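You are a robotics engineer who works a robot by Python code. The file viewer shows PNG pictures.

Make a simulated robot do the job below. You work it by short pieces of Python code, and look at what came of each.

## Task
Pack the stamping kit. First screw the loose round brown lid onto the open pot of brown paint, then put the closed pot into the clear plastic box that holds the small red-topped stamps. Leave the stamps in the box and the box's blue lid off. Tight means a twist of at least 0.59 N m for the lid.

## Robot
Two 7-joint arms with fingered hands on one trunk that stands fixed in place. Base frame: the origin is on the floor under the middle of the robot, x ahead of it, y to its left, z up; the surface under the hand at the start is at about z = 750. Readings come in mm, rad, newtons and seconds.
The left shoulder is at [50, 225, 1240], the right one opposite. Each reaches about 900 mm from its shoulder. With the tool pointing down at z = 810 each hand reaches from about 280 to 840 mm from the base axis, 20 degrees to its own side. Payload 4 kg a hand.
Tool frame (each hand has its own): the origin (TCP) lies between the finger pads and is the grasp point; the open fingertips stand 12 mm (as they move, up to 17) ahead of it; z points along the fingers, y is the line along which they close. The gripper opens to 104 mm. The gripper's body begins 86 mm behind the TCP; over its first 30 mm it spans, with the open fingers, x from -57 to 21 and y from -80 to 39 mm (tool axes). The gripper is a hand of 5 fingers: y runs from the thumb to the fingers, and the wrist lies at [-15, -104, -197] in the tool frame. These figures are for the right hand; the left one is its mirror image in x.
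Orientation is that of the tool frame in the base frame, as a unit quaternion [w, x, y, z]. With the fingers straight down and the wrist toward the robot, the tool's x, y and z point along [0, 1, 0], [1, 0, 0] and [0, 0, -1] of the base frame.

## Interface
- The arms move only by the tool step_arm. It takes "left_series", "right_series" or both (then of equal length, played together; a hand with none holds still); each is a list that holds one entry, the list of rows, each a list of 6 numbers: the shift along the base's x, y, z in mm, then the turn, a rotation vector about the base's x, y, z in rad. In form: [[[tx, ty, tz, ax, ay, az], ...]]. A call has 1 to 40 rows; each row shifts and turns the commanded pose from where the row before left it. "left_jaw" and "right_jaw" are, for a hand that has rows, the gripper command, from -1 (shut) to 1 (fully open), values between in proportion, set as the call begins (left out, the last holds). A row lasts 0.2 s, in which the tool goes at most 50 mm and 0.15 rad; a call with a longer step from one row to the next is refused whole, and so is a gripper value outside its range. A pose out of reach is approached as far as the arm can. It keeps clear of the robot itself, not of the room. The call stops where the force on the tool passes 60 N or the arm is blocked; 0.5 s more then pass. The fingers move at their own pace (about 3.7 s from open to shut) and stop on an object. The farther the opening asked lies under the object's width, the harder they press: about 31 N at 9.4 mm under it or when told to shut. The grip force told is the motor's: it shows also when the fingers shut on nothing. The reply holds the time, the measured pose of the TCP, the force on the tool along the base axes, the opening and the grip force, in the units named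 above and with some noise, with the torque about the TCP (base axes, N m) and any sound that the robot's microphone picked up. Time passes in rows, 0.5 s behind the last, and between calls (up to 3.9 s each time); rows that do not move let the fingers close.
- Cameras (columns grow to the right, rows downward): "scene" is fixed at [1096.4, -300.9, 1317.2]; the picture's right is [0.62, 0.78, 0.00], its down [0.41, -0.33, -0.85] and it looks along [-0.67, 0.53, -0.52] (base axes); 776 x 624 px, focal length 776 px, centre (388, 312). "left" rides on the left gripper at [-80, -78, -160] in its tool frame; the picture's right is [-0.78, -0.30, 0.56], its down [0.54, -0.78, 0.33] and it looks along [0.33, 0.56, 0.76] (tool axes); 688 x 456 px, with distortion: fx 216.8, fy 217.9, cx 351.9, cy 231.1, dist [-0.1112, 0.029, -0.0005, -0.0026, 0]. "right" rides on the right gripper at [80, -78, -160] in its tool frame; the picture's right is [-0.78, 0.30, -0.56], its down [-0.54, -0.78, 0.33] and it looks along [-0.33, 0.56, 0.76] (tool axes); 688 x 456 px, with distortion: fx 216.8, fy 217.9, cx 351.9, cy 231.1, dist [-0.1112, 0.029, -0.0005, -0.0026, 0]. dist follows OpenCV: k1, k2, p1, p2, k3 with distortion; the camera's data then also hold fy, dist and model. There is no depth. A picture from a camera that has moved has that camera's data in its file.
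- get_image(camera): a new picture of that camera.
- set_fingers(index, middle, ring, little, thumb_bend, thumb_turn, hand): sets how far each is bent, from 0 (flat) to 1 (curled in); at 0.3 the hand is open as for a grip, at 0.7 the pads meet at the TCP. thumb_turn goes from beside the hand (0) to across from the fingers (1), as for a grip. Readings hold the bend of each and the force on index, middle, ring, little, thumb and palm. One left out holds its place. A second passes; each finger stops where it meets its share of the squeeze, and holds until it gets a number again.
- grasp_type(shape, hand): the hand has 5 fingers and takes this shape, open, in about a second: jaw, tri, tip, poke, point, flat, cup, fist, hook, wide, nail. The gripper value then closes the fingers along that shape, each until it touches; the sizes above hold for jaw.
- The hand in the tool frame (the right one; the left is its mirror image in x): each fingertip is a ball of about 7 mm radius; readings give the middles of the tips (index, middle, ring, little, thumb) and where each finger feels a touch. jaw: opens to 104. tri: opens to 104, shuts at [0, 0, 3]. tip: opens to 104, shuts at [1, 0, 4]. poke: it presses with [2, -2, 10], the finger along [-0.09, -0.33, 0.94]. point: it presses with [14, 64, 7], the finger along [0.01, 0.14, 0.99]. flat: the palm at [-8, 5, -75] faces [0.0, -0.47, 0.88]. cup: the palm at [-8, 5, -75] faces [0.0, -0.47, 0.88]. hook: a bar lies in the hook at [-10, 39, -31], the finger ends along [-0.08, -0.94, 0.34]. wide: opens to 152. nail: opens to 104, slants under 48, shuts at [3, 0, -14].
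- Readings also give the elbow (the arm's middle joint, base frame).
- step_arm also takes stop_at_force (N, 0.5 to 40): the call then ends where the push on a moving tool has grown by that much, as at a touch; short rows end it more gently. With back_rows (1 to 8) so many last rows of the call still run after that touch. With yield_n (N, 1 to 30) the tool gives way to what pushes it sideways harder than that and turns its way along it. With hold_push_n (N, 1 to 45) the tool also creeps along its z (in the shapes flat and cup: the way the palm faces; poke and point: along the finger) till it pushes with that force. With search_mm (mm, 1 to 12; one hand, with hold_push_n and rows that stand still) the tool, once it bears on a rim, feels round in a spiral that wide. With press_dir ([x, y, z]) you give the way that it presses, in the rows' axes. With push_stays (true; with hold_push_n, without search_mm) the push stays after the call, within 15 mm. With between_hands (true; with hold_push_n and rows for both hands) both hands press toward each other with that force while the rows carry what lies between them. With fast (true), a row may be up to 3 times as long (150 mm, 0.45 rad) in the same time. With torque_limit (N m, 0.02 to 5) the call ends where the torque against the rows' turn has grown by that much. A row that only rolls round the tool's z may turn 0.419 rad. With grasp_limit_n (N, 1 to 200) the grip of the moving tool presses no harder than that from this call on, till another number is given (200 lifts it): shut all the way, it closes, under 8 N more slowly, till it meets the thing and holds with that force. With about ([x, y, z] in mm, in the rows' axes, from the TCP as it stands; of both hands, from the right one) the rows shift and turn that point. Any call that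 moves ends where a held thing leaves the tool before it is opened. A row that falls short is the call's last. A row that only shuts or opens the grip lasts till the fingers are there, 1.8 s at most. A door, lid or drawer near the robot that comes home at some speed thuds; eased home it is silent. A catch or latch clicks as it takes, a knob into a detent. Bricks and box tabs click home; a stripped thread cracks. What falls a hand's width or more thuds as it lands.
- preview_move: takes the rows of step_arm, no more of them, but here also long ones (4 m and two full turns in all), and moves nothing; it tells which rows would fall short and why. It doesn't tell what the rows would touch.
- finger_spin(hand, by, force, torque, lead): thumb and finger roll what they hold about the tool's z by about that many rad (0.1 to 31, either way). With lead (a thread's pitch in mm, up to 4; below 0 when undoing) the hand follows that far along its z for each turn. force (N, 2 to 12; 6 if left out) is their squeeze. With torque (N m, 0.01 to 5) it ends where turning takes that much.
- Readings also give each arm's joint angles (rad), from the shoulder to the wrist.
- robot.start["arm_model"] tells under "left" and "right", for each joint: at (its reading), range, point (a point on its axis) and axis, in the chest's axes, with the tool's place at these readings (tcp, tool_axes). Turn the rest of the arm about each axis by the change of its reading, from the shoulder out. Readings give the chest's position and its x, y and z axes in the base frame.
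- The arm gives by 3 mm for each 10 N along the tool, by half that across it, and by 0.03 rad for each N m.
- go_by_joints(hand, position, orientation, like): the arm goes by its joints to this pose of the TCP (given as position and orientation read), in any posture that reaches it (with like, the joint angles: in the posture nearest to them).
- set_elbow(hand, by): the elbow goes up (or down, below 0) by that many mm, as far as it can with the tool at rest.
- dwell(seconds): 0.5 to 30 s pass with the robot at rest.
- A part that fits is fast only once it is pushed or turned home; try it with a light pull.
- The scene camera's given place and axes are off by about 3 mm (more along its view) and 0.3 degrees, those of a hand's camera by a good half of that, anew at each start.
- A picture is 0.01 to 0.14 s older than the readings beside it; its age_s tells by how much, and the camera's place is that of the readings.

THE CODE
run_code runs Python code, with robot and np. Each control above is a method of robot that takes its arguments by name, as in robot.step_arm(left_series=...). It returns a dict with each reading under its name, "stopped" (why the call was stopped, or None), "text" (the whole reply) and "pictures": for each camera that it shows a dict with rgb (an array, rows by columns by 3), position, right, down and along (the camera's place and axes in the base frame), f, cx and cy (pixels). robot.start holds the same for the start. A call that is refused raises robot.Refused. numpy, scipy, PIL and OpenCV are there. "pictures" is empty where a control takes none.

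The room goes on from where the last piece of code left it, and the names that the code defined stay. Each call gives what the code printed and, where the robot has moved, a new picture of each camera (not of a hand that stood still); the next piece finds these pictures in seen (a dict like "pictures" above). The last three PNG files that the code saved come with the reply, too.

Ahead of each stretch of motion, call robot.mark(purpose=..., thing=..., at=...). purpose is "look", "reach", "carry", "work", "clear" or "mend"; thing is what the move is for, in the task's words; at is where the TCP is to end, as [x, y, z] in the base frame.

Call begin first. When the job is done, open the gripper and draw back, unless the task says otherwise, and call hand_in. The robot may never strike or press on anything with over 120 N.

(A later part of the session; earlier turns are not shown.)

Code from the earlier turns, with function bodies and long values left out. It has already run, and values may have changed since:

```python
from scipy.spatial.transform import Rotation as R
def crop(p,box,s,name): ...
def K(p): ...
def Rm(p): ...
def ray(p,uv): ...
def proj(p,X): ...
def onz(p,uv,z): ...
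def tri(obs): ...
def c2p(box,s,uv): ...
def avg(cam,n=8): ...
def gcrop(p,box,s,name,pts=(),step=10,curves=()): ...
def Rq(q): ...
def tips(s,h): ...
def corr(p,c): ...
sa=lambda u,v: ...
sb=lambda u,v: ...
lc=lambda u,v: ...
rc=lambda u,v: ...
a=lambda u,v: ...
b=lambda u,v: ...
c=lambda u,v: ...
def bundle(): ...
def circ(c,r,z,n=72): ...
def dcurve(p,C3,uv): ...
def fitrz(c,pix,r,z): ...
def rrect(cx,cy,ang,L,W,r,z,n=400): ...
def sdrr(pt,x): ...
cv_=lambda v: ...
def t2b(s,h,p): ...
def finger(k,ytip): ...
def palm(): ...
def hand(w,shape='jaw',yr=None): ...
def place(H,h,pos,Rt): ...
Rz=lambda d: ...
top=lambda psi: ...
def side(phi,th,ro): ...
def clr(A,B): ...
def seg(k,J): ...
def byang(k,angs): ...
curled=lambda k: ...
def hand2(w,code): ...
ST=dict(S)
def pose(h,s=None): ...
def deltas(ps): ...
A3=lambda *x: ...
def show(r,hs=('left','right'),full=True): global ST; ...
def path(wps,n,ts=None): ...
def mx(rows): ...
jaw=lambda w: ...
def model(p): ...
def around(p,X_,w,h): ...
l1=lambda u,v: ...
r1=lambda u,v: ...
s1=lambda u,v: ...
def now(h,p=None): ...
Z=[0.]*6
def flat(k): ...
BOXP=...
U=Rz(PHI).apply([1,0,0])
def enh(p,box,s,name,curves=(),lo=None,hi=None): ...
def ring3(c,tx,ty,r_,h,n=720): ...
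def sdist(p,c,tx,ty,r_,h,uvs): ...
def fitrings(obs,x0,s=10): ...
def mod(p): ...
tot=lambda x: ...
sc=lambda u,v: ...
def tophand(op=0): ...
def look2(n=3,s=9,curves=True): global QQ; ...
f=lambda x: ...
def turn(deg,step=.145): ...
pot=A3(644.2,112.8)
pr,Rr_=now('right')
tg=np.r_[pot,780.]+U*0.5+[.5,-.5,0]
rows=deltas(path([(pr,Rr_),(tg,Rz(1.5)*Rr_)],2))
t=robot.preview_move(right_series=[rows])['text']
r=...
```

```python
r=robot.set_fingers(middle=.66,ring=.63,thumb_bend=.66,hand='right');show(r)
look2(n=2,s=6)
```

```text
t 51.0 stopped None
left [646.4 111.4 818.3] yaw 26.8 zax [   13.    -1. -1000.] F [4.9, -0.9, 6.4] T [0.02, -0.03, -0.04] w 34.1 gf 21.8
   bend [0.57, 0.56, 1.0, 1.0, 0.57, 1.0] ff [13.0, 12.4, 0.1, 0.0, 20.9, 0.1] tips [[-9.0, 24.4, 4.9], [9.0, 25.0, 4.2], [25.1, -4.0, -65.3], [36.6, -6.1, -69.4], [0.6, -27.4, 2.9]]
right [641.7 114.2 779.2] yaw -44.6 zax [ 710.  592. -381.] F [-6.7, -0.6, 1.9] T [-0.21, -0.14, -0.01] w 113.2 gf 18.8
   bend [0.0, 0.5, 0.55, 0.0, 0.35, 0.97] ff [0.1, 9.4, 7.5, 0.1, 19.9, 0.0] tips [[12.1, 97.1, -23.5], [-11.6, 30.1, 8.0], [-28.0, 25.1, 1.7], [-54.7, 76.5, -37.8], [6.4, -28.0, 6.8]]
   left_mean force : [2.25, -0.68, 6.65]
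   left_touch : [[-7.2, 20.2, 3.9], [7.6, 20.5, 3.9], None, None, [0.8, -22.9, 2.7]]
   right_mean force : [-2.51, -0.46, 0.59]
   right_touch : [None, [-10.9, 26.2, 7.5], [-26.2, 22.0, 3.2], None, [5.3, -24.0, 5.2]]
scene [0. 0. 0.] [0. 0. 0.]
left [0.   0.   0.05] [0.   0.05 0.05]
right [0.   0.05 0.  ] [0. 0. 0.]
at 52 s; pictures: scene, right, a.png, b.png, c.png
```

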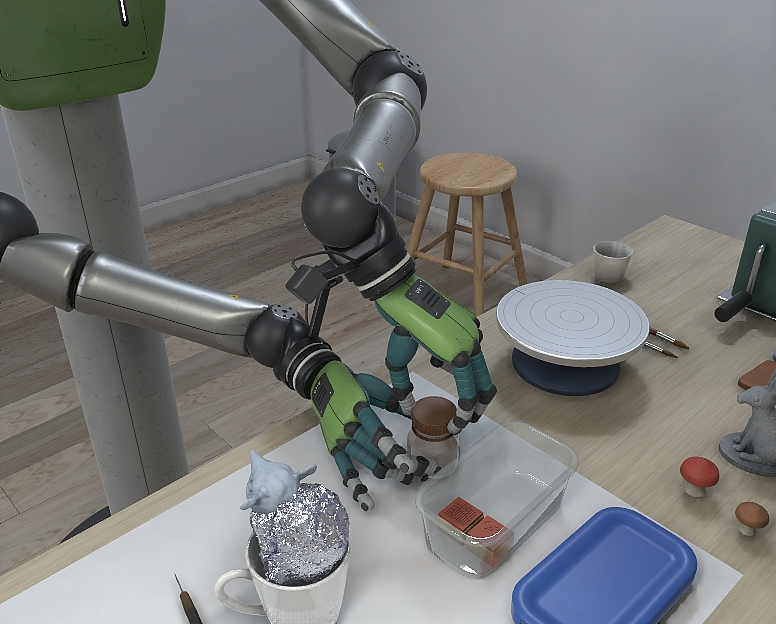

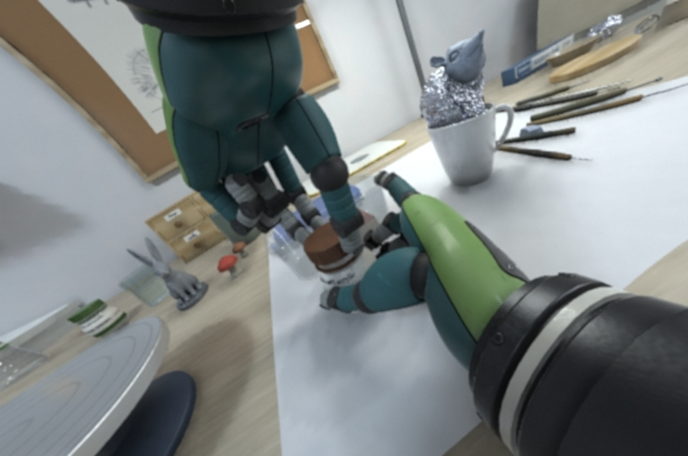

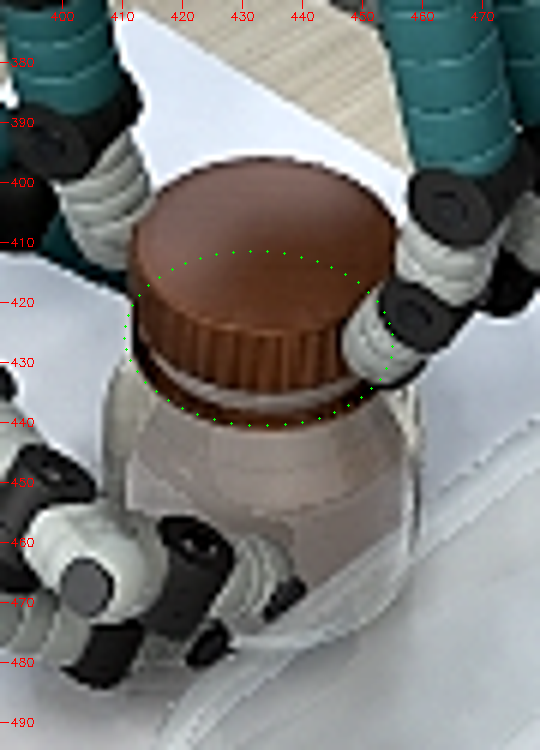

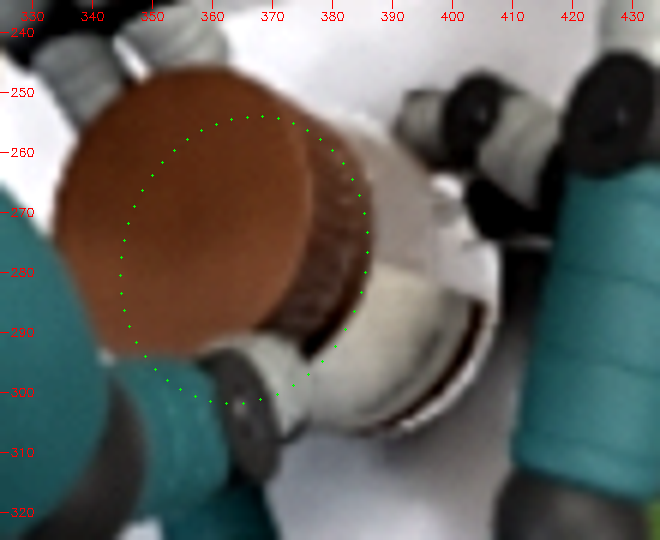

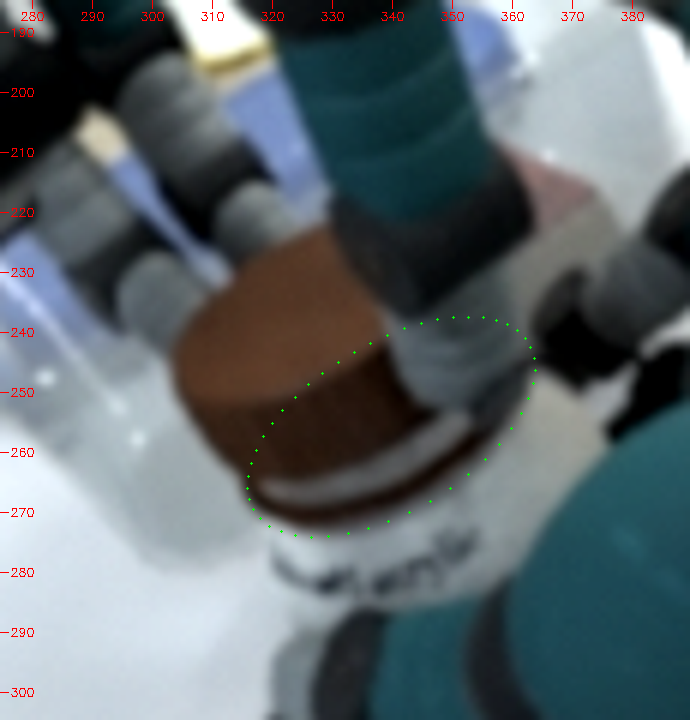

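```python
robot.mark(purpose='work',thing='round brown lid: screw it on',at=[646.,112.,816.])
rows=np.array(turn(-112));rows[:3,0]=.6;rows=rows.tolist()
t=robot.preview_move(left_series=[rows])['text'];print(t)
if t.startswith('every'):
    r=robot.step_arm(left_series=[rows],hold_push_n=9,torque_limit=.4);show(r);print(now('left')[0])
    look2(n=1,s=7)
```

```text
every row is in reach
left fingertips at the last pose, as now bent (base frame): [[639.0, 89.0, 811.0], [656.0, 90.0, 811.0], [671.0, 120.0, 879.0], [683.0, 123.0, 884.0], [644.0, 141.0, 811.0]]
t 55.0 stopped None
left [647.2 112.3 817. ] yaw -85.1 zax [    6.    -6. -1000.] F [0.5, 0.8, 9.6] T [0.15, 0.03, 0.04] w 34.5 gf 22.3
   bend [0.57, 0.56, 1.0, 1.0, 0.55, 1.0] ff [11.0, 11.7, 0.0, 0.0, 22.5, 0.1] tips [[-7.9, 24.2, 3.6], [9.0, 25.0, 4.2], [25.1, -4.0, -65.3], [36.6, -6.1, -69.4], [1.1, -27.7, 3.3]]
right [642.9 113.8 781. ] yaw -44.8 zax [ 712.  588. -383.] F [-1.9, 0.1, 1.2] T [-0.2, -0.1, -0.07] w 112.1 gf 19.0
   bend [0.0, 0.49, 0.55, 0.0, 0.35, 0.97] ff [0.0, 9.7, 8.5, 0.0, 19.7, 0.0] tips [[12.1, 97.1, -23.5], [-11.6, 30.9, 8.9], [-29.5, 26.4, 2.8], [-54.7, 76.5, -37.8], [6.2, -27.2, 6.6]]
   left_touch : [[-7.1, 20.2, 3.7], [7.8, 21.3, 3.8], None, None, [1.8, -22.6, 2.0]]
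   right_touch : [None, [-10.6, 26.9, 8.2], [-26.2, 21.8, 3.6], None, [4.3, -23.4, 6.1]]
   left joints allow a turn about the tool's z of : [0.349, -3.142]
[647.44 113.66 815.59]
scene [0. 0. 0.] [0. 0. 0.]
left [0. 0. 0.] [0. 0. 0.]
right [0. 0. 0.] [0. 0. 0.]
at 55 s; pictures: scene, left, a.png, b.png, c.png
```

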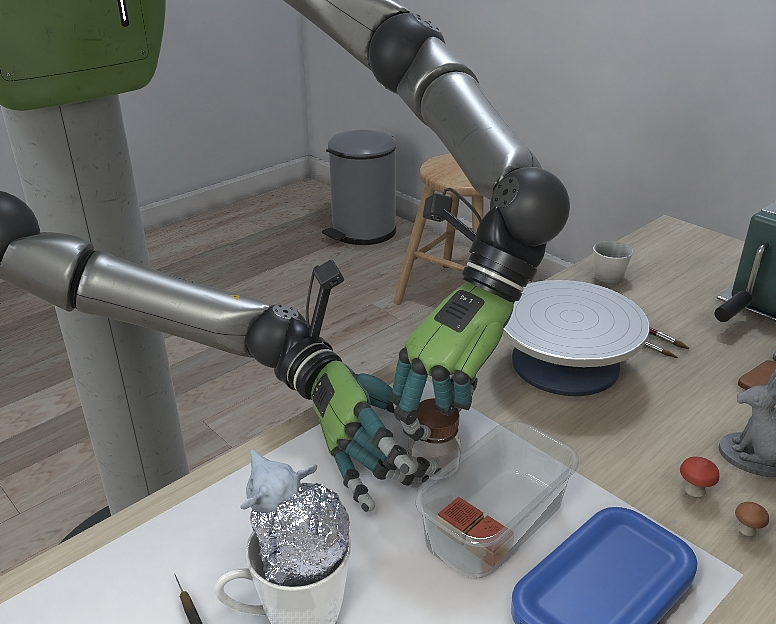

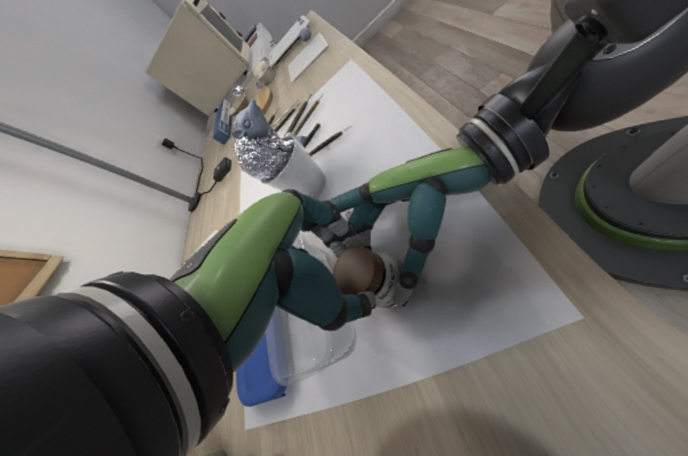

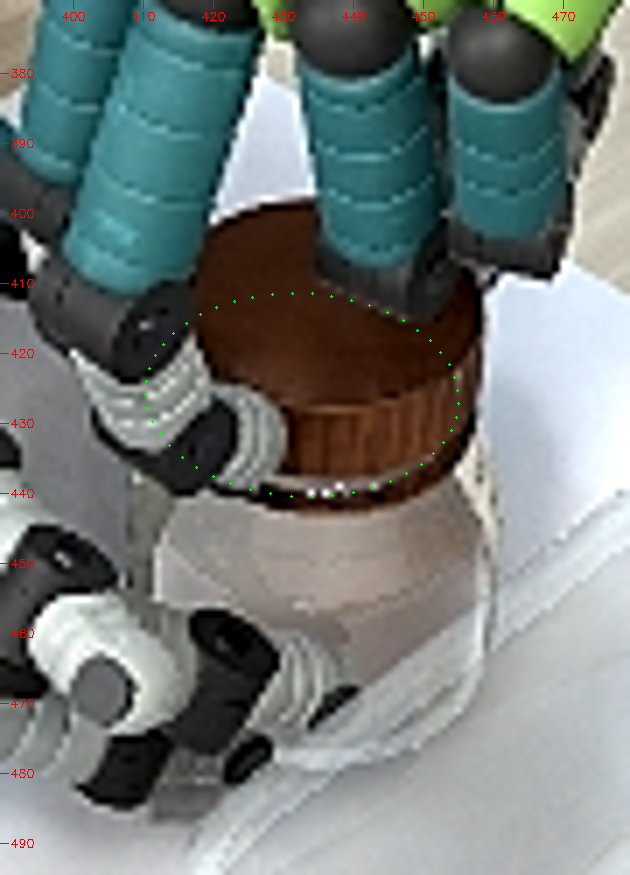

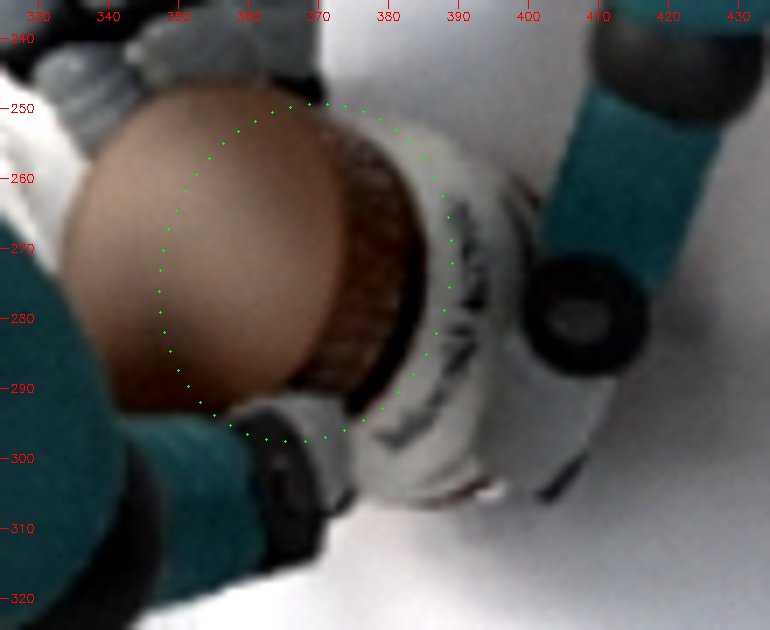

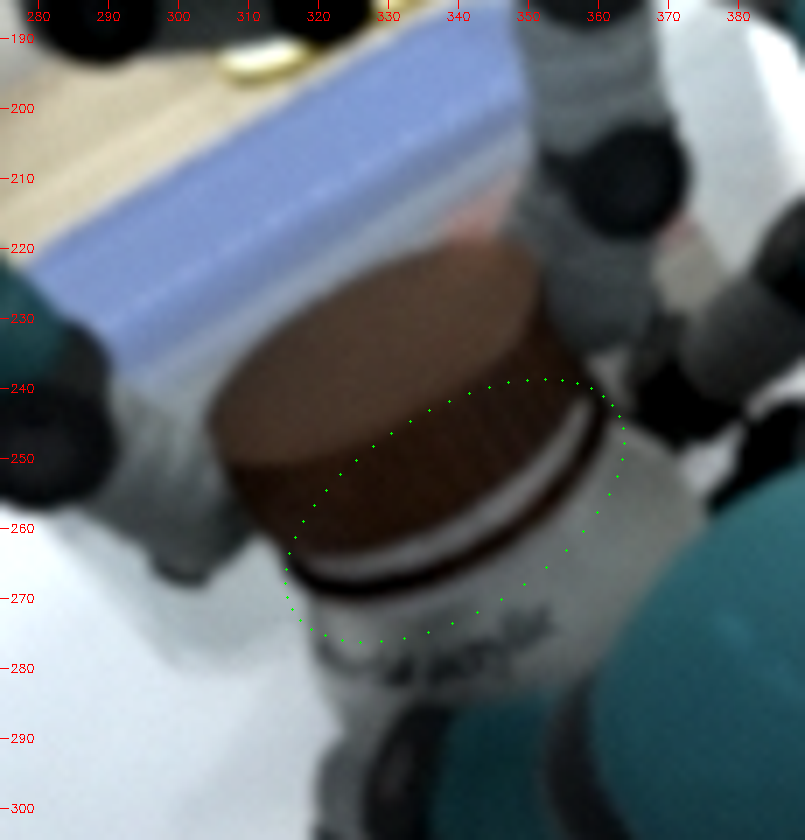

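```python
def back(deg,up=15,w=54):
    rows=np.array([[0,0,1.5,0,0,0],[0,0,1.2,0,0,0],[0,0,.5,0,0,0],[0,0,3,0,0,0]]+turn(deg))
    rows[4:8,2]=(up-3)/4
    return rows.tolist()
rows=back(165);t=robot.preview_move(left_series=[rows])['text'];print(t)
if t.startswith('every'):
    robot.mark(purpose='work',thing='round brown lid: swing back for the next stroke',at=[647.,113.,831.])
    r=robot.step_arm(left_series=[rows],left_jaw=jaw(54));show(r);print(now('left')[0])
    look2(n=1,s=9,curves=False)
```

```text
every row is in reach
left fingertips at the last pose, as now bent (base frame): [[658.0, 136.0, 826.0], [642.0, 140.0, 826.0], [621.0, 114.0, 895.0], [608.0, 114.0, 900.0], [641.0, 86.0, 827.0]]
t 64.7 stopped None
left [645.6 112.8 830.2] yaw 80.1 zax [    3.    12. -1000.] F [-0.3, 0.1, 0.3] T [0.0, -0.01, -0.03] w 54.5 gf 0.1
   bend [0.49, 0.49, 0.95, 0.96, 0.49, 1.0] ff [0.0, 0.0, 0.0, 0.0, 0.0, 0.1] tips [[-9.4, 33.8, 3.9], [9.0, 33.4, 4.3], [25.2, -7.1, -55.1], [37.0, -7.9, -61.7], [0.3, -35.1, 2.9]]
right [643.9 113.5 781.2] yaw -44.8 zax [ 711.  592. -380.] F [-0.4, -0.4, 1.7] T [-0.05, -0.02, -0.02] w 109.1 gf 19.0
   bend [0.0, 0.48, 0.55, 0.0, 0.35, 0.95] ff [0.0, 11.1, 7.4, 0.0, 18.9, 0.0] tips [[12.1, 97.1, -23.5], [-13.4, 31.4, 8.9], [-29.5, 26.4, 2.8], [-54.7, 76.5, -37.8], [9.9, -24.1, 7.3]]
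   right_touch : [None, [-10.4, 29.1, 8.7], [-26.6, 22.4, 3.3], None, [8.0, -20.0, 7.2]]
   left joints allow a turn about the tool's z of : [3.316, -0.349]
[646.52 112.98 829.06]
scene [0. 0. 0.] [0. 0. 0.]
left [0. 0. 0.] [0. 0. 0.]
right [0. 0. 0.] [0. 0. 0.]
at 65 s; pictures: scene, right, left, a.png, b.png, c.png
```

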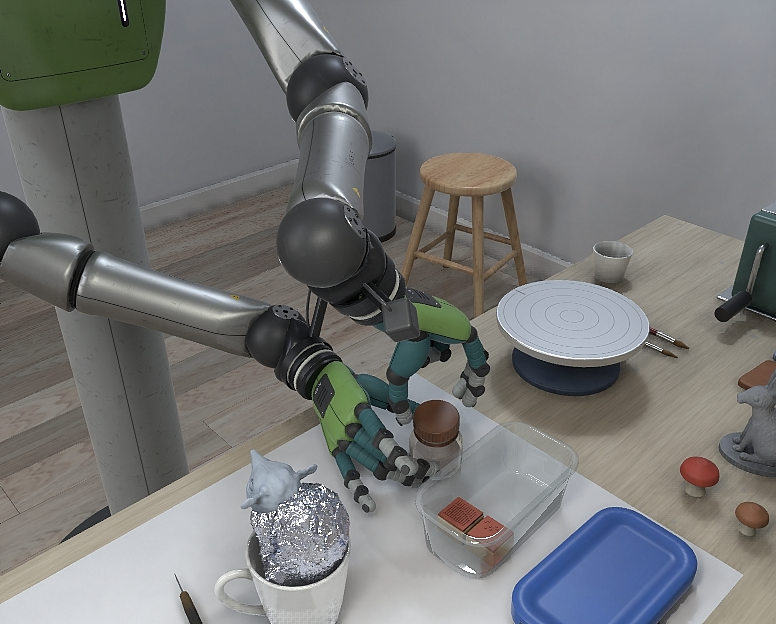

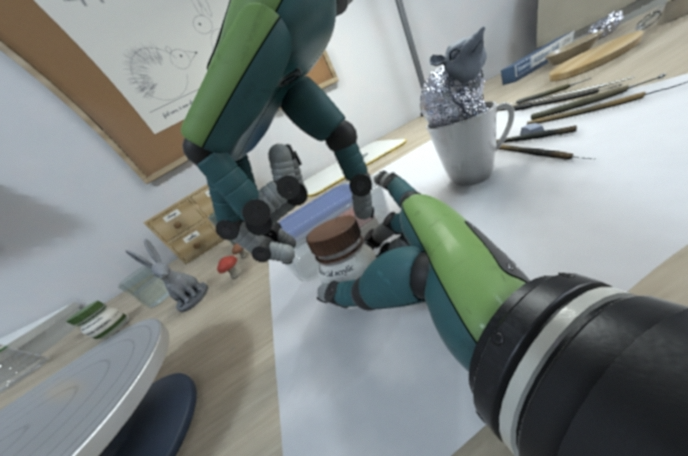

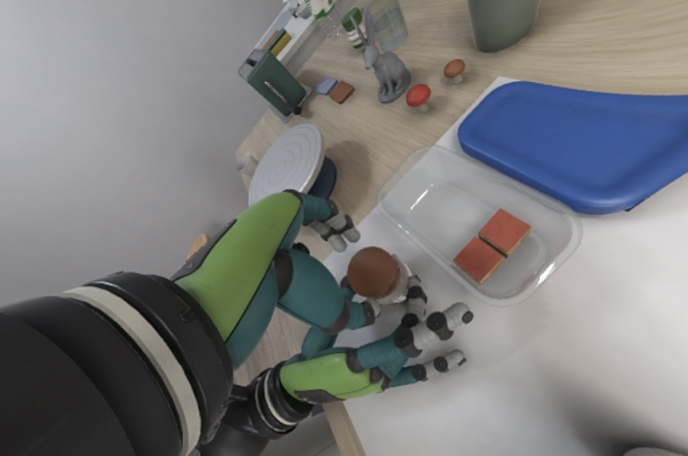

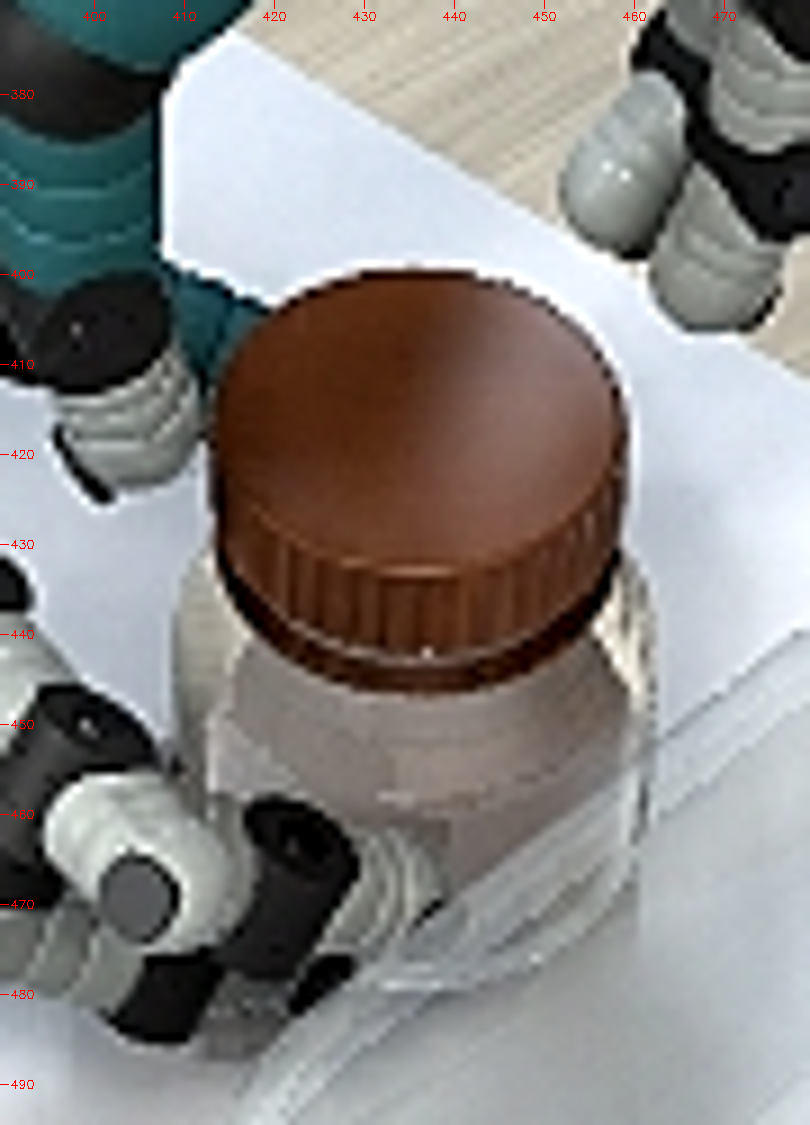

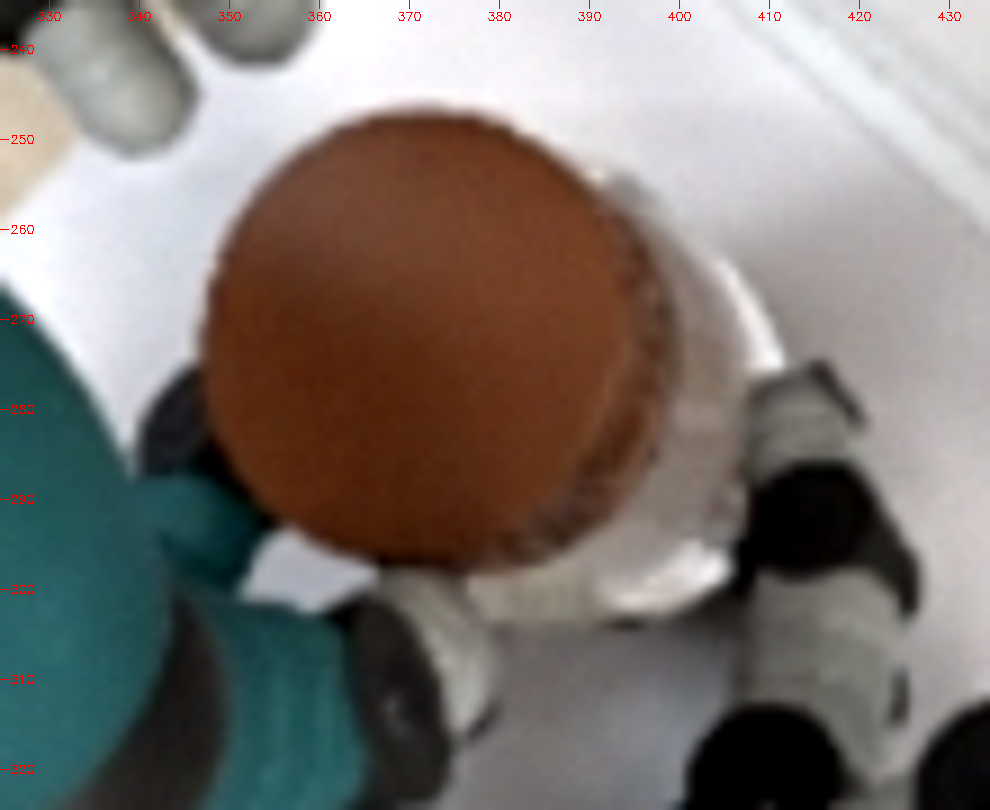

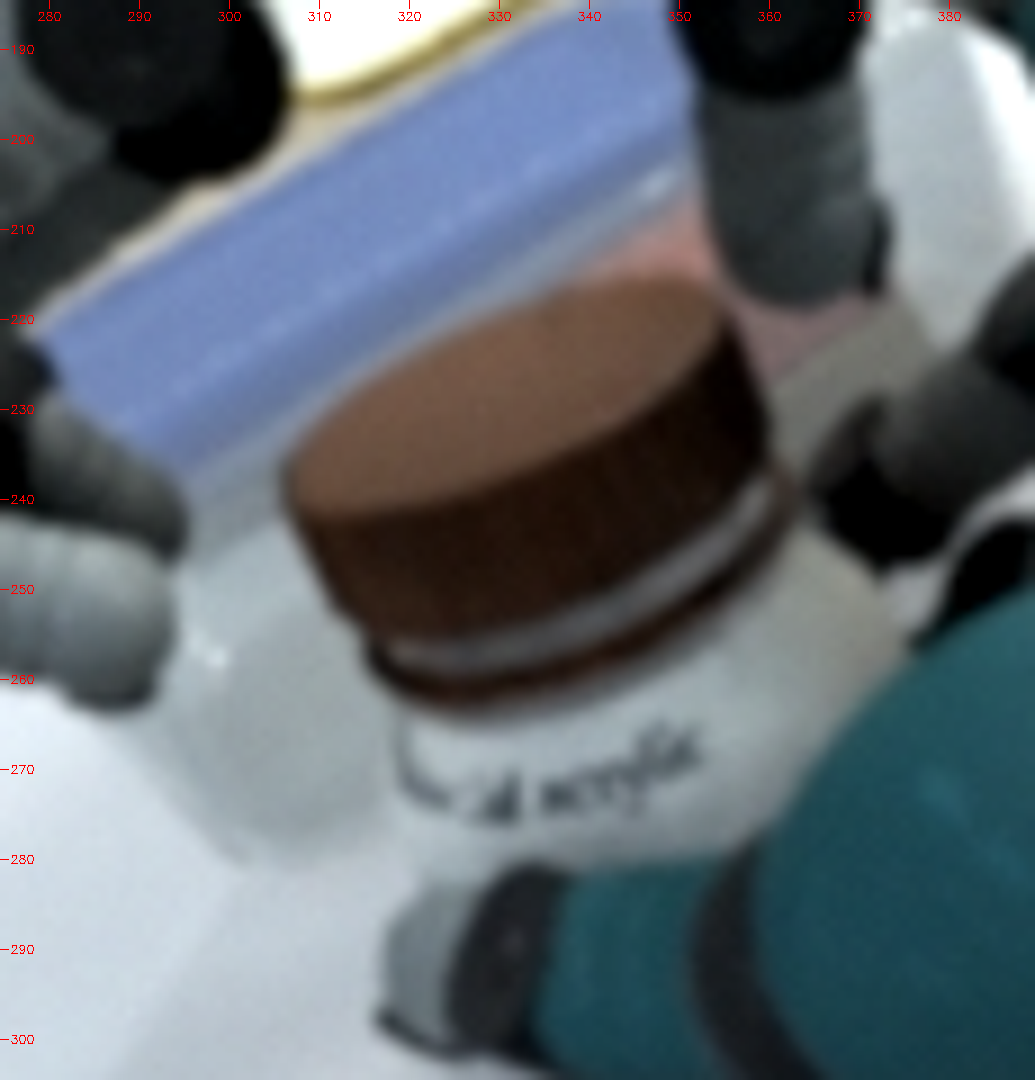

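```python
OL=[('scene',22.3,0,[(214,420),(245,340),(325,285),(420,268),(520,288),(600,350),(626,420),(590,505),(510,556),(420,571),(320,550),(245,495)]),
('scene',22.7,-19.3,[(250,620),(320,675),(420,694),(520,675),(590,620)]),
('left',22.3,0,[(201,350),(228,235),(310,140),(425,103),(520,128),(634,330),(590,450),(500,535),(300,530),(230,460)]),
('right',22.3,0,[(281,480),(340,400),(460,325),(570,285),(660,270),(724,305),(660,395),(540,470),(400,515),(320,517)]),
('right',22.7,-19.3,[(363,650),(410,712),(490,730),(620,690),(740,605),(800,505)])]
xl=fitrings(OL,np.r_[652,109,819,.1,-.1],9)
```

```text
[654.85 107.89 821.4 ] [ 4.27 -6.1 ] rms 0.82
at 65 s; pictures: none, as the robot has not moved
```

```python
def regrip(xl,psi,lim):
    Rt=R.from_rotvec([-xl[4],xl[3],0])*top(psi);g=xl[:3]+Rt.apply([0,-.3,3.5])
    rows=deltas(path([now('left'),(g-Rt.apply([0,0,6]),Rt),(g,Rt)],3,ts=[0,.6,1]))
    t=robot.preview_move(left_series=[rows])['text'];assert t.startswith('every'),t
    robot.mark(purpose='reach',thing='round brown lid: grip for the next stroke',at=[float(x) for x in g])
    r=robot.step_arm(left_series=[rows]);show(r,['left'],False);assert r['stopped'] is None and np.linalg.norm(r['left_contact_force'])<5
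    r=robot.step_arm(left_series=[[Z]],left_jaw=-1,grasp_limit_n=lim);show(r);return g,Rt
g,Rt=regrip(xl,80,22)
def stroke(g,Rt,psi0,psi1,tg,step=.135):
    n=int(np.ceil(abs(np.radians(psi1-psi0))/step));tv=(Rt*top(psi0).inv()).as_rotvec();o=[]
    for i in range(n+1):
        k=min(i/4,1);o.append((g*(1-k)+tg*k,R.from_rotvec(tv*(1-k))*top(psi0+(psi1-psi0)*i/n)))
    return deltas(o)
rows=stroke(g,Rt,80,-85,A3(648.3,112.8,815.5));t=robot.preview_move(left_series=[rows])['text'];print(mx(rows),t)
if t.startswith('every') and ST['left_width']>30 and min(np.array(ST['left_finger forces'])[[0,1,4]])>3:
    robot.mark(purpose='work',thing='round brown lid: screw it on',at=[648.,113.,814.])
    r=robot.step_arm(left_series=[rows],hold_push_n=9,torque_limit=.35);show(r);print(now('left')[0])
look2(n=1,s=7,curves=False)
```

```text
t 70.1 stopped None
left [654.1 108.4 819.5] yaw 79.6 zax [ -75.  105. -992.] F [0.0, -1.1, 0.8] T [0.0, -0.01, 0.01] w 54.5 gf 0.0
   right_touch : [None, [-11.0, 29.0, 8.9], [-26.7, 21.7, 4.0], None, [8.8, -19.8, 6.9]]
   left joints allow a turn about the tool's z of : [2.967, 0.0]
t 71.7 stopped None
left [653.7 109.3 819.5] yaw 79.6 zax [ -75.  107. -991.] F [-0.9, 0.2, -0.1] T [0.05, 0.0, 0.02] w 33.4 gf 21.7
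   bend [0.56, 0.56, 0.99, 1.0, 0.55, 1.0] ff [10.7, 11.5, 0.0, 0.0, 21.5, 0.0] tips [[-8.2, 25.5, 3.3], [7.7, 24.8, 3.7], [25.8, -7.2, -61.0], [36.4, -7.9, -66.9], [0.9, -27.4, 3.7]]
right [644.  113.5 781.2] yaw -44.8 zax [ 711.  592. -380.] F [-0.1, -0.5, 0.7] T [-0.05, -0.01, -0.03] w 109.1 gf 18.4
   bend [0.0, 0.48, 0.55, 0.0, 0.35, 0.95] ff [0.0, 10.9, 7.6, 0.0, 18.9, 0.0] tips [[12.1, 97.1, -23.5], [-12.7, 32.4, 9.9], [-28.2, 25.7, 3.0], [-54.7, 76.5, -37.8], [9.9, -24.1, 7.3]]
   left_mean force : [0.02, 0.2, 0.15]
   left_touch : [[-8.0, 21.4, 4.2], [6.9, 20.3, 3.7], None, None, [-1.4, -22.9, 1.5]]
   right_mean force : [-0.32, -0.22, 1.05]
   right_touch : [None, [-11.2, 28.9, 9.1], [-26.8, 22.3, 3.8], None, [7.7, -19.4, 7.4]]
   left joints allow a turn about the tool's z of : [2.967, 0.0]
(np.float64(2.1), np.float64(0.135)) every row is in reach
left fingertips at the last pose, as now bent (base frame): [[641.0, 88.0, 813.0], [658.0, 90.0, 813.0], [672.0, 123.0, 879.0], [683.0, 125.0, 884.0], [645.0, 141.0, 814.0]]
t 76.9 stopped stopped in row 21 (left hand): the torque grew by the amount asked; the commanded pose is now the measured one
left [650.4 113.1 815.1] yaw -72.3 zax [    1.     6. -1000.] F [0.8, -1.0, 2.4] T [0.13, 0.11, 0.3] w 34.5 gf 21.9
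   bend [0.55, 0.57, 1.0, 1.0, 0.55, 0.99] ff [11.5, 14.1, 0.0, 0.0, 22.4, 0.0] tips [[-8.4, 25.6, 3.3], [8.9, 24.8, 4.2], [24.7, -4.3, -65.3], [36.4, -6.5, -70.9], [-3.8, -26.5, 2.8]]
right [643.4 114.9 781. ] yaw -45.8 zax [ 725.  571. -384.] F [-0.2, 1.8, -0.7] T [-0.24, -0.1, -0.31] w 111.1 gf 19.8
   bend [0.0, 0.49, 0.55, 0.0, 0.35, 0.96] ff [0.1, 10.6, 7.9, 0.0, 20.3, 0.0] tips [[12.1, 97.1, -23.5], [-11.8, 31.4, 8.2], [-27.9, 25.5, 2.8], [-54.7, 76.5, -37.8], [7.5, -25.5, 7.0]]
   left_touch : [[-6.9, 21.3, 3.4], [7.0, 20.9, 4.1], None, None, [-2.5, -22.4, 2.6]]
   right_touch : [None, [-11.2, 27.8, 8.6], [-27.2, 22.0, 3.4], None, [5.7, -21.5, 5.3]]
   left joints allow a turn about the tool's z of : [0.524, -2.967]
   stopped in row 21 (left hand) : the torque grew by the amount asked; the commanded pose is now the measured one
[649.52 115.99 815.17]
scene [0. 0. 0.] [0. 0. 0.]
left [0. 0. 0.] [0. 0. 0.]
right [0. 0. 0.] [0. 0. 0.]
at 77 s; pictures: scene, left, a.png, b.png, c.png
```

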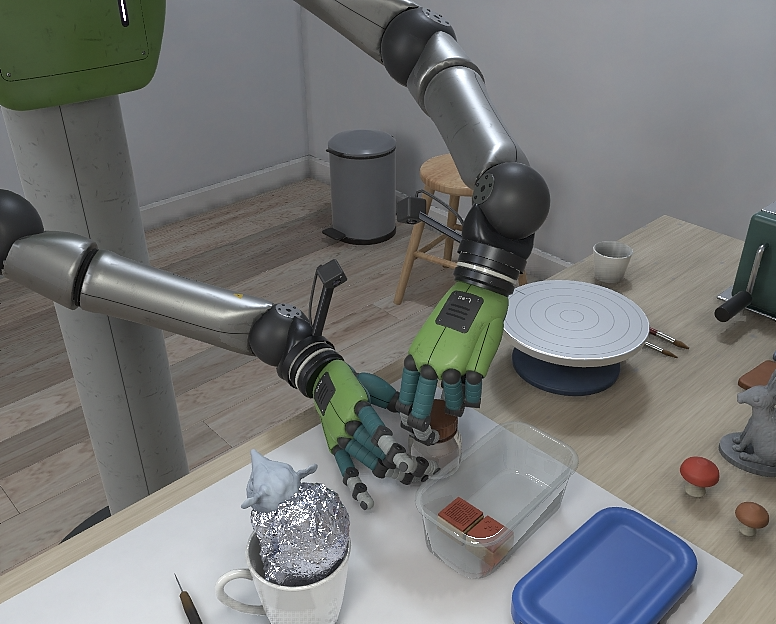

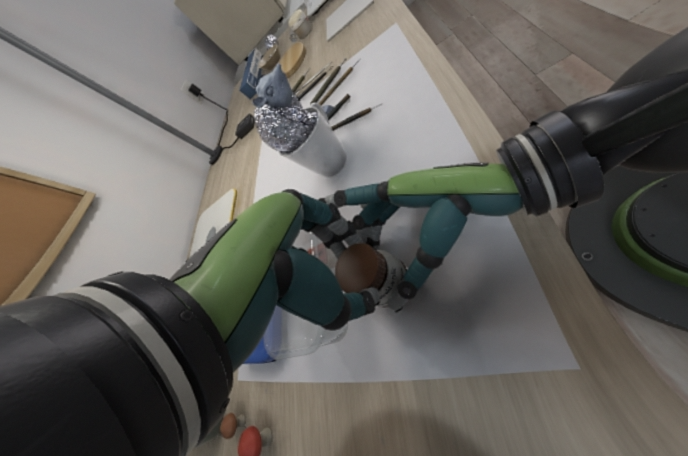

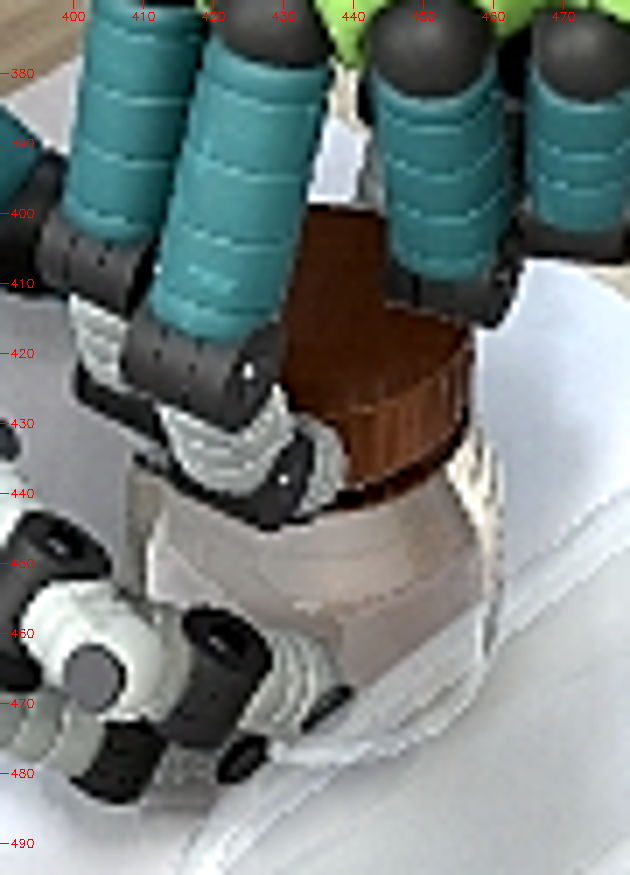

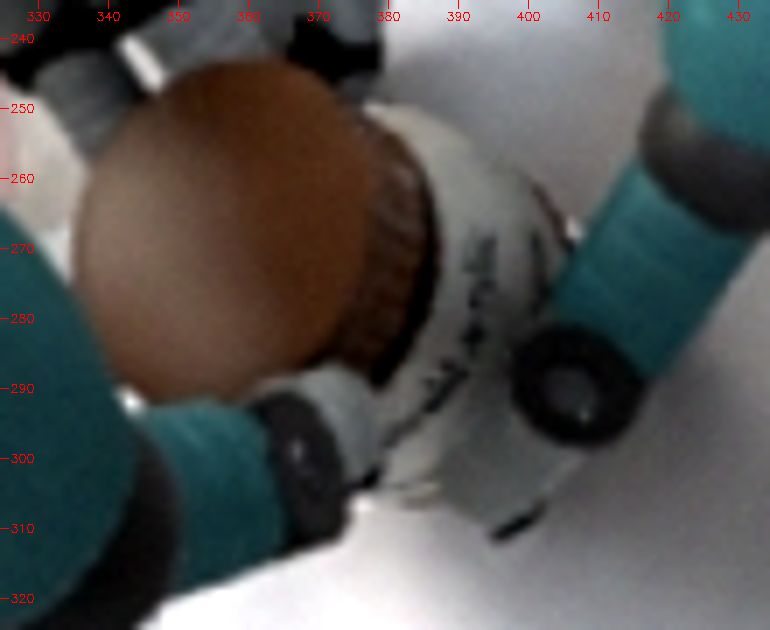

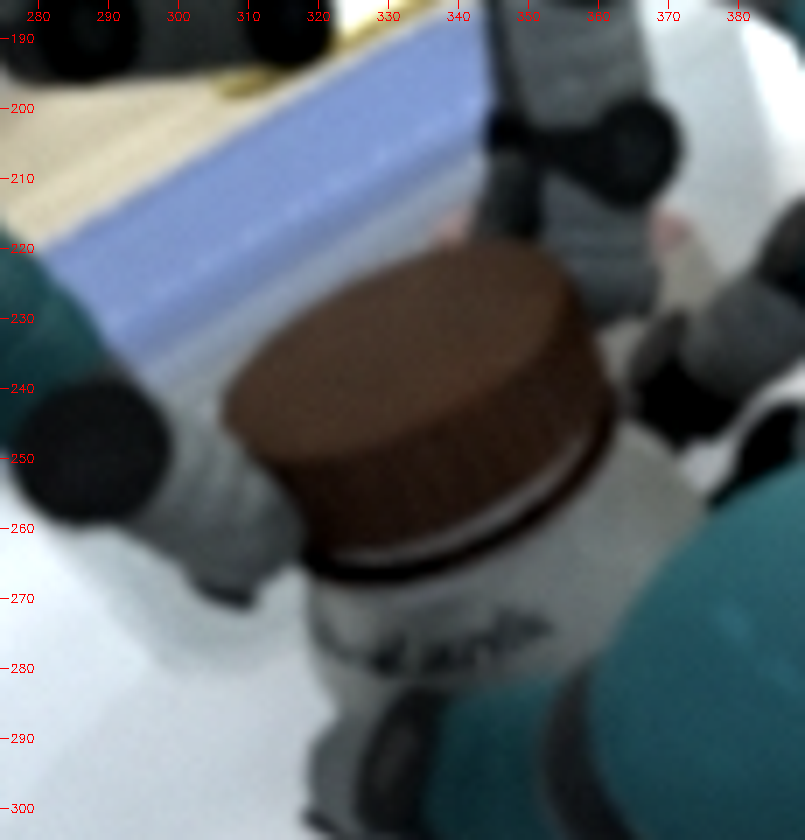

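```python
robot.mark(purpose='work',thing='round brown lid: tighten it',at=[649.,114.,814.])
rows=[Z]+[[0,0,0,0,0,-.045]]*10
t=robot.preview_move(left_series=[rows])['text'];print(t)
if t.startswith('every'):
    r=robot.step_arm(left_series=[rows],hold_push_n=7,grasp_limit_n=200,torque_limit=.47);show(r);print(now('left')[0])
    look2(n=1,s=7,curves=False)
```

```text
every row is in reach
left fingertips at the last pose, as now bent (base frame): [[638.0, 89.0, 810.0], [655.0, 88.0, 810.0], [675.0, 113.0, 880.0], [687.0, 113.0, 886.0], [651.0, 139.0, 811.0]]
t 81.7 stopped None
left [651.6 112.7 814.8] yaw -97.5 zax [    0.     4. -1000.] F [-0.4, -1.3, 7.4] T [0.25, 0.0, 0.7] w 33.8 gf 31.2
   bend [0.55, 0.57, 1.0, 1.0, 0.55, 1.0] ff [16.5, 20.8, 0.0, 0.0, 34.6, 0.0] tips [[-8.4, 25.6, 3.3], [10.2, 24.2, 3.9], [24.7, -4.3, -65.3], [36.4, -6.5, -70.9], [-2.2, -25.5, 2.3]]
right [642.2 114.9 779.1] yaw -46.3 zax [ 729.  564. -389.] F [2.2, 1.6, -0.2] T [-0.38, -0.02, -0.68] w 110.5 gf 21.3
   bend [0.0, 0.49, 0.57, 0.0, 0.35, 0.95] ff [0.1, 9.0, 12.1, 0.1, 21.9, 0.0] tips [[12.1, 97.1, -23.5], [-13.6, 32.2, 8.9], [-28.7, 23.6, 2.5], [-54.7, 76.5, -37.8], [9.9, -26.8, 7.5]]
   left_touch : [[-6.6, 22.9, 4.0], [7.8, 20.7, 4.1], None, None, [-2.8, -21.3, 3.1]]
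   right_touch : [None, [-12.3, 28.1, 8.6], [-27.0, 20.8, 2.7], None, [8.1, -22.5, 3.9]]
   left joints allow a turn about the tool's z of : [0.0, -3.316]
[651.92 113.56 813.09]
scene [0. 0. 0.] [0. 0. 0.]
left [0. 0. 0.] [0. 0. 0.]
right [0. 0. 0.] [0. 0. 0.]
at 82 s; pictures: scene, left, a.png, b.png, c.png
```

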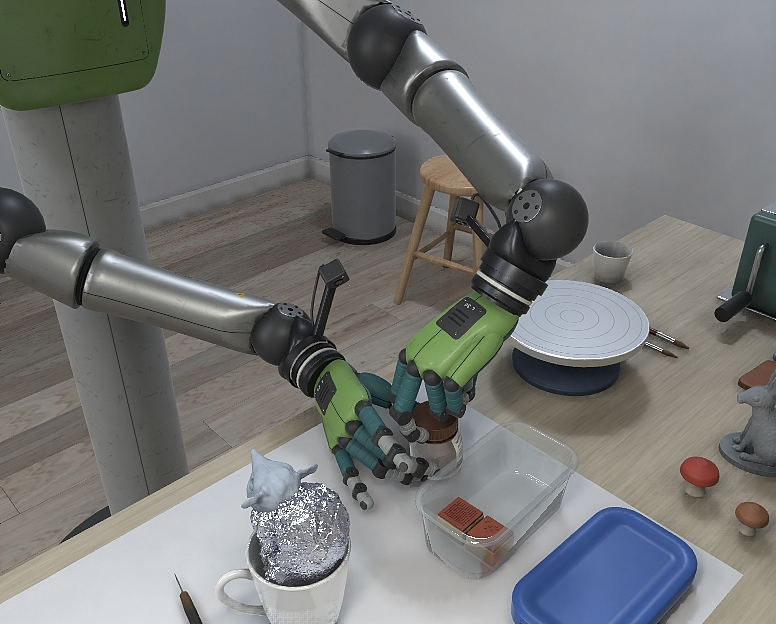

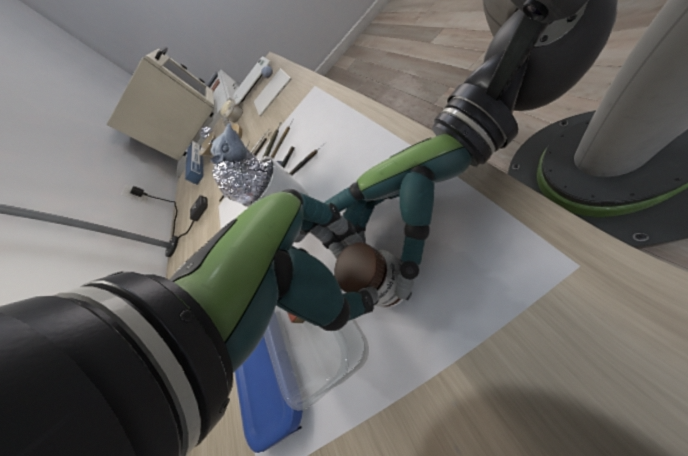

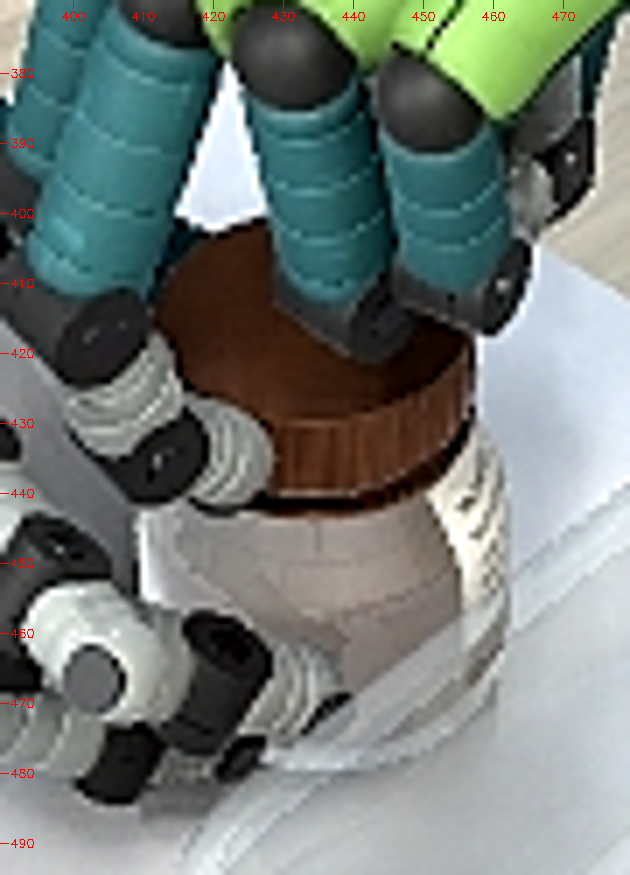

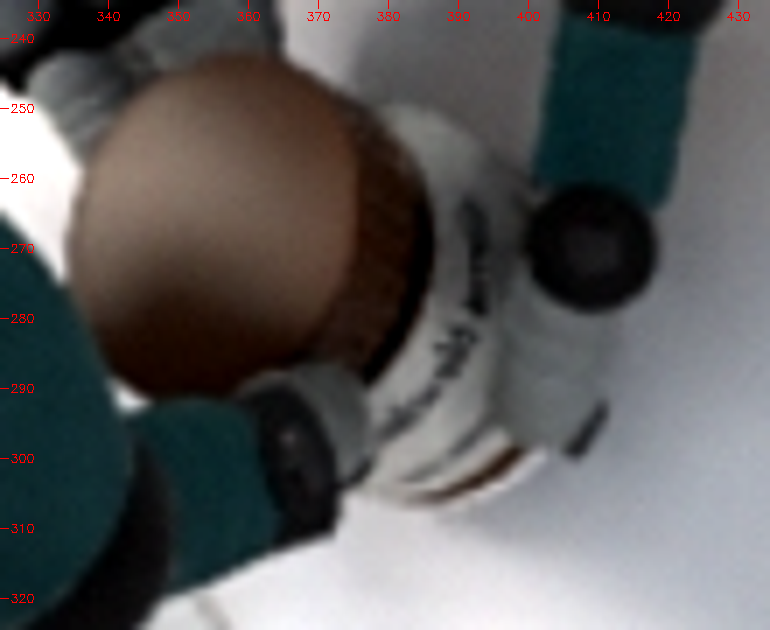

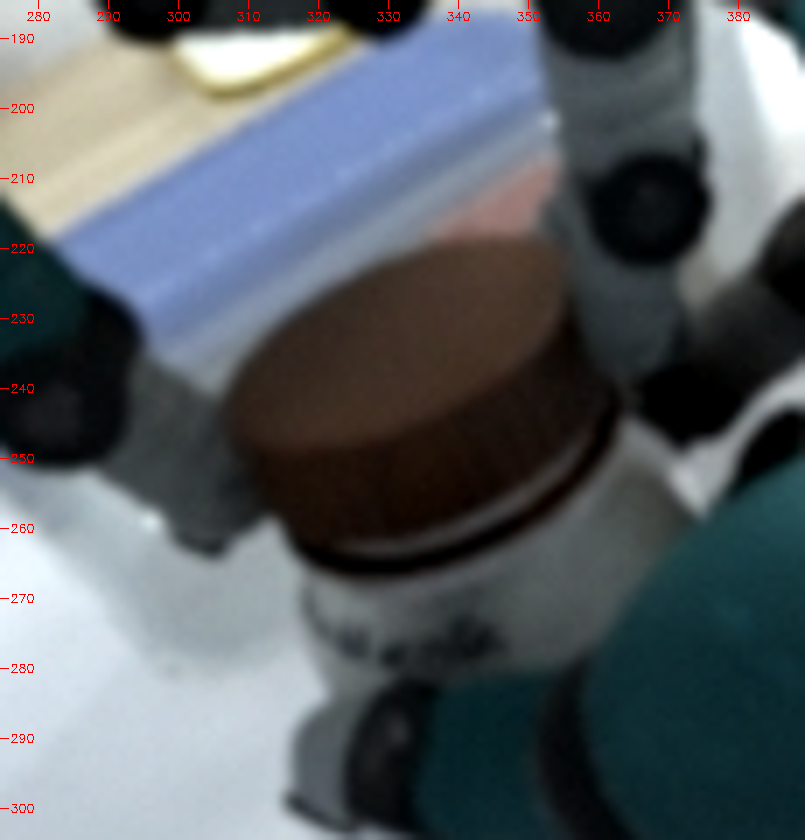

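```python
pr,Rr_=now('right');ab=np.r_[649.5,114.5,pr[2]]-pr
ps=[(pr+ab-R.from_rotvec([0,0,.03*i]).apply(ab),R.from_rotvec([0,0,.03*i])*Rr_) for i in range(7)]
rows=deltas(ps);t=robot.preview_move(right_series=[rows])['text'];print(pr,t)
HR=np.vstack([palm(),finger('t',-27),flat('i'),finger('m',32),finger('r',25),flat('l')])
print([(round(clr(place(HR,'right',*q),BOXP)[0]),round(clr(place(HR,'right',*q),place(tophand(),'left',*now('left')))[0],1)) for q in ps[::2]])
```

```text
[643.93 112.46 778.73] every row is in reach
right fingertips at the last pose, as now bent (base frame): [[706.0, 48.0, 822.0], [674.0, 96.0, 772.0], [663.0, 88.0, 759.0], [679.0, 21.0, 764.0], [628.0, 137.0, 780.0]]
[(14, np.float64(5.0)), (10, np.float64(4.4)), (8, np.float64(3.1)), (7, np.float64(2.4))]
at 86 s; pictures: scene
```

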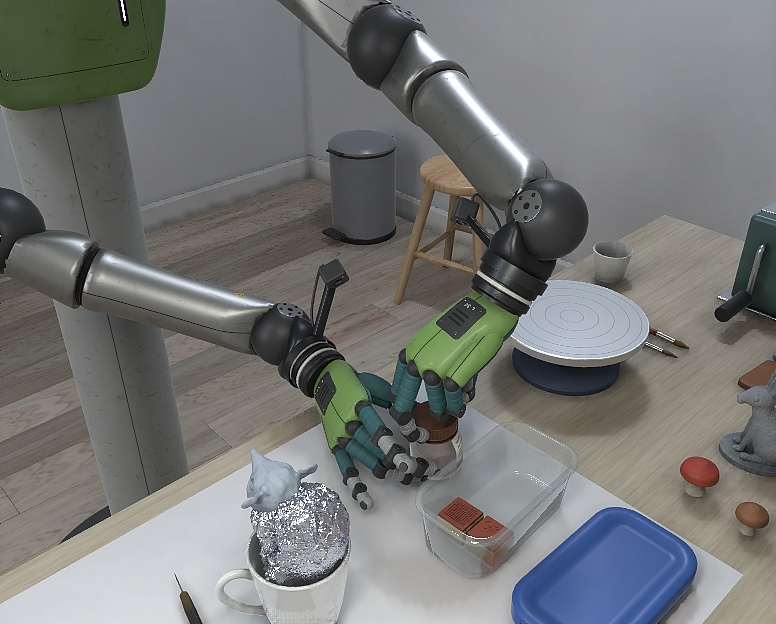

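```python
robot.mark(purpose='work',thing='pot of brown paint: counter-twist to tighten the lid',at=[float(x) for x in ps[-1][0]])
r=robot.step_arm(right_series=[rows[:5]],torque_limit=.2);show(r);print(now('left')[0],now('right')[0])
look2(n=1,s=9,curves=False)
```

```text
t 87.7 stopped None
left [653.3 113.6 813. ] yaw -97.2 zax [    2.     4. -1000.] F [1.8, -0.3, 6.8] T [0.21, -0.1, 0.71] w 32.8 gf 30.7
   bend [0.56, 0.56, 1.0, 1.0, 0.55, 1.0] ff [12.8, 20.0, 0.1, 0.1, 32.9, 0.0] tips [[-9.8, 24.1, 4.0], [9.9, 24.9, 4.5], [24.7, -4.3, -65.3], [36.4, -6.5, -70.9], [2.6, -25.5, 1.8]]
right [643.4 110.8 780.1] yaw -37.9 zax [ 638.  663. -392.] F [-3.6, -1.4, 1.4] T [-0.35, 0.02, -0.73] w 109.3 gf 20.9
   bend [0.0, 0.49, 0.58, 0.0, 0.35, 0.95] ff [0.1, 10.6, 11.4, 0.1, 20.2, 0.1] tips [[12.1, 97.1, -23.5], [-12.4, 31.5, 7.2], [-29.2, 22.3, 2.5], [-54.7, 76.5, -37.8], [10.6, -25.0, 6.3]]
   left_touch : [[-7.6, 21.1, 4.0], [8.1, 21.5, 3.7], None, None, [2.8, -22.0, 1.8]]
   right_touch : [None, [-11.0, 28.1, 9.3], [-25.3, 21.5, 7.5], None, [9.3, -20.3, 5.2]]
   right joints allow a turn about the tool's z of : [0.349, 0.0]
[651.59 115.91 814.46] [643.31 111.28 780.62]
scene [0. 0. 0.] [0. 0. 0.]
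left [0. 0. 0.] [0. 0. 0.]
right [0. 0. 0.] [0. 0. 0.]
at 88 s; pictures: scene, right, a.png, b.png, c.png
```

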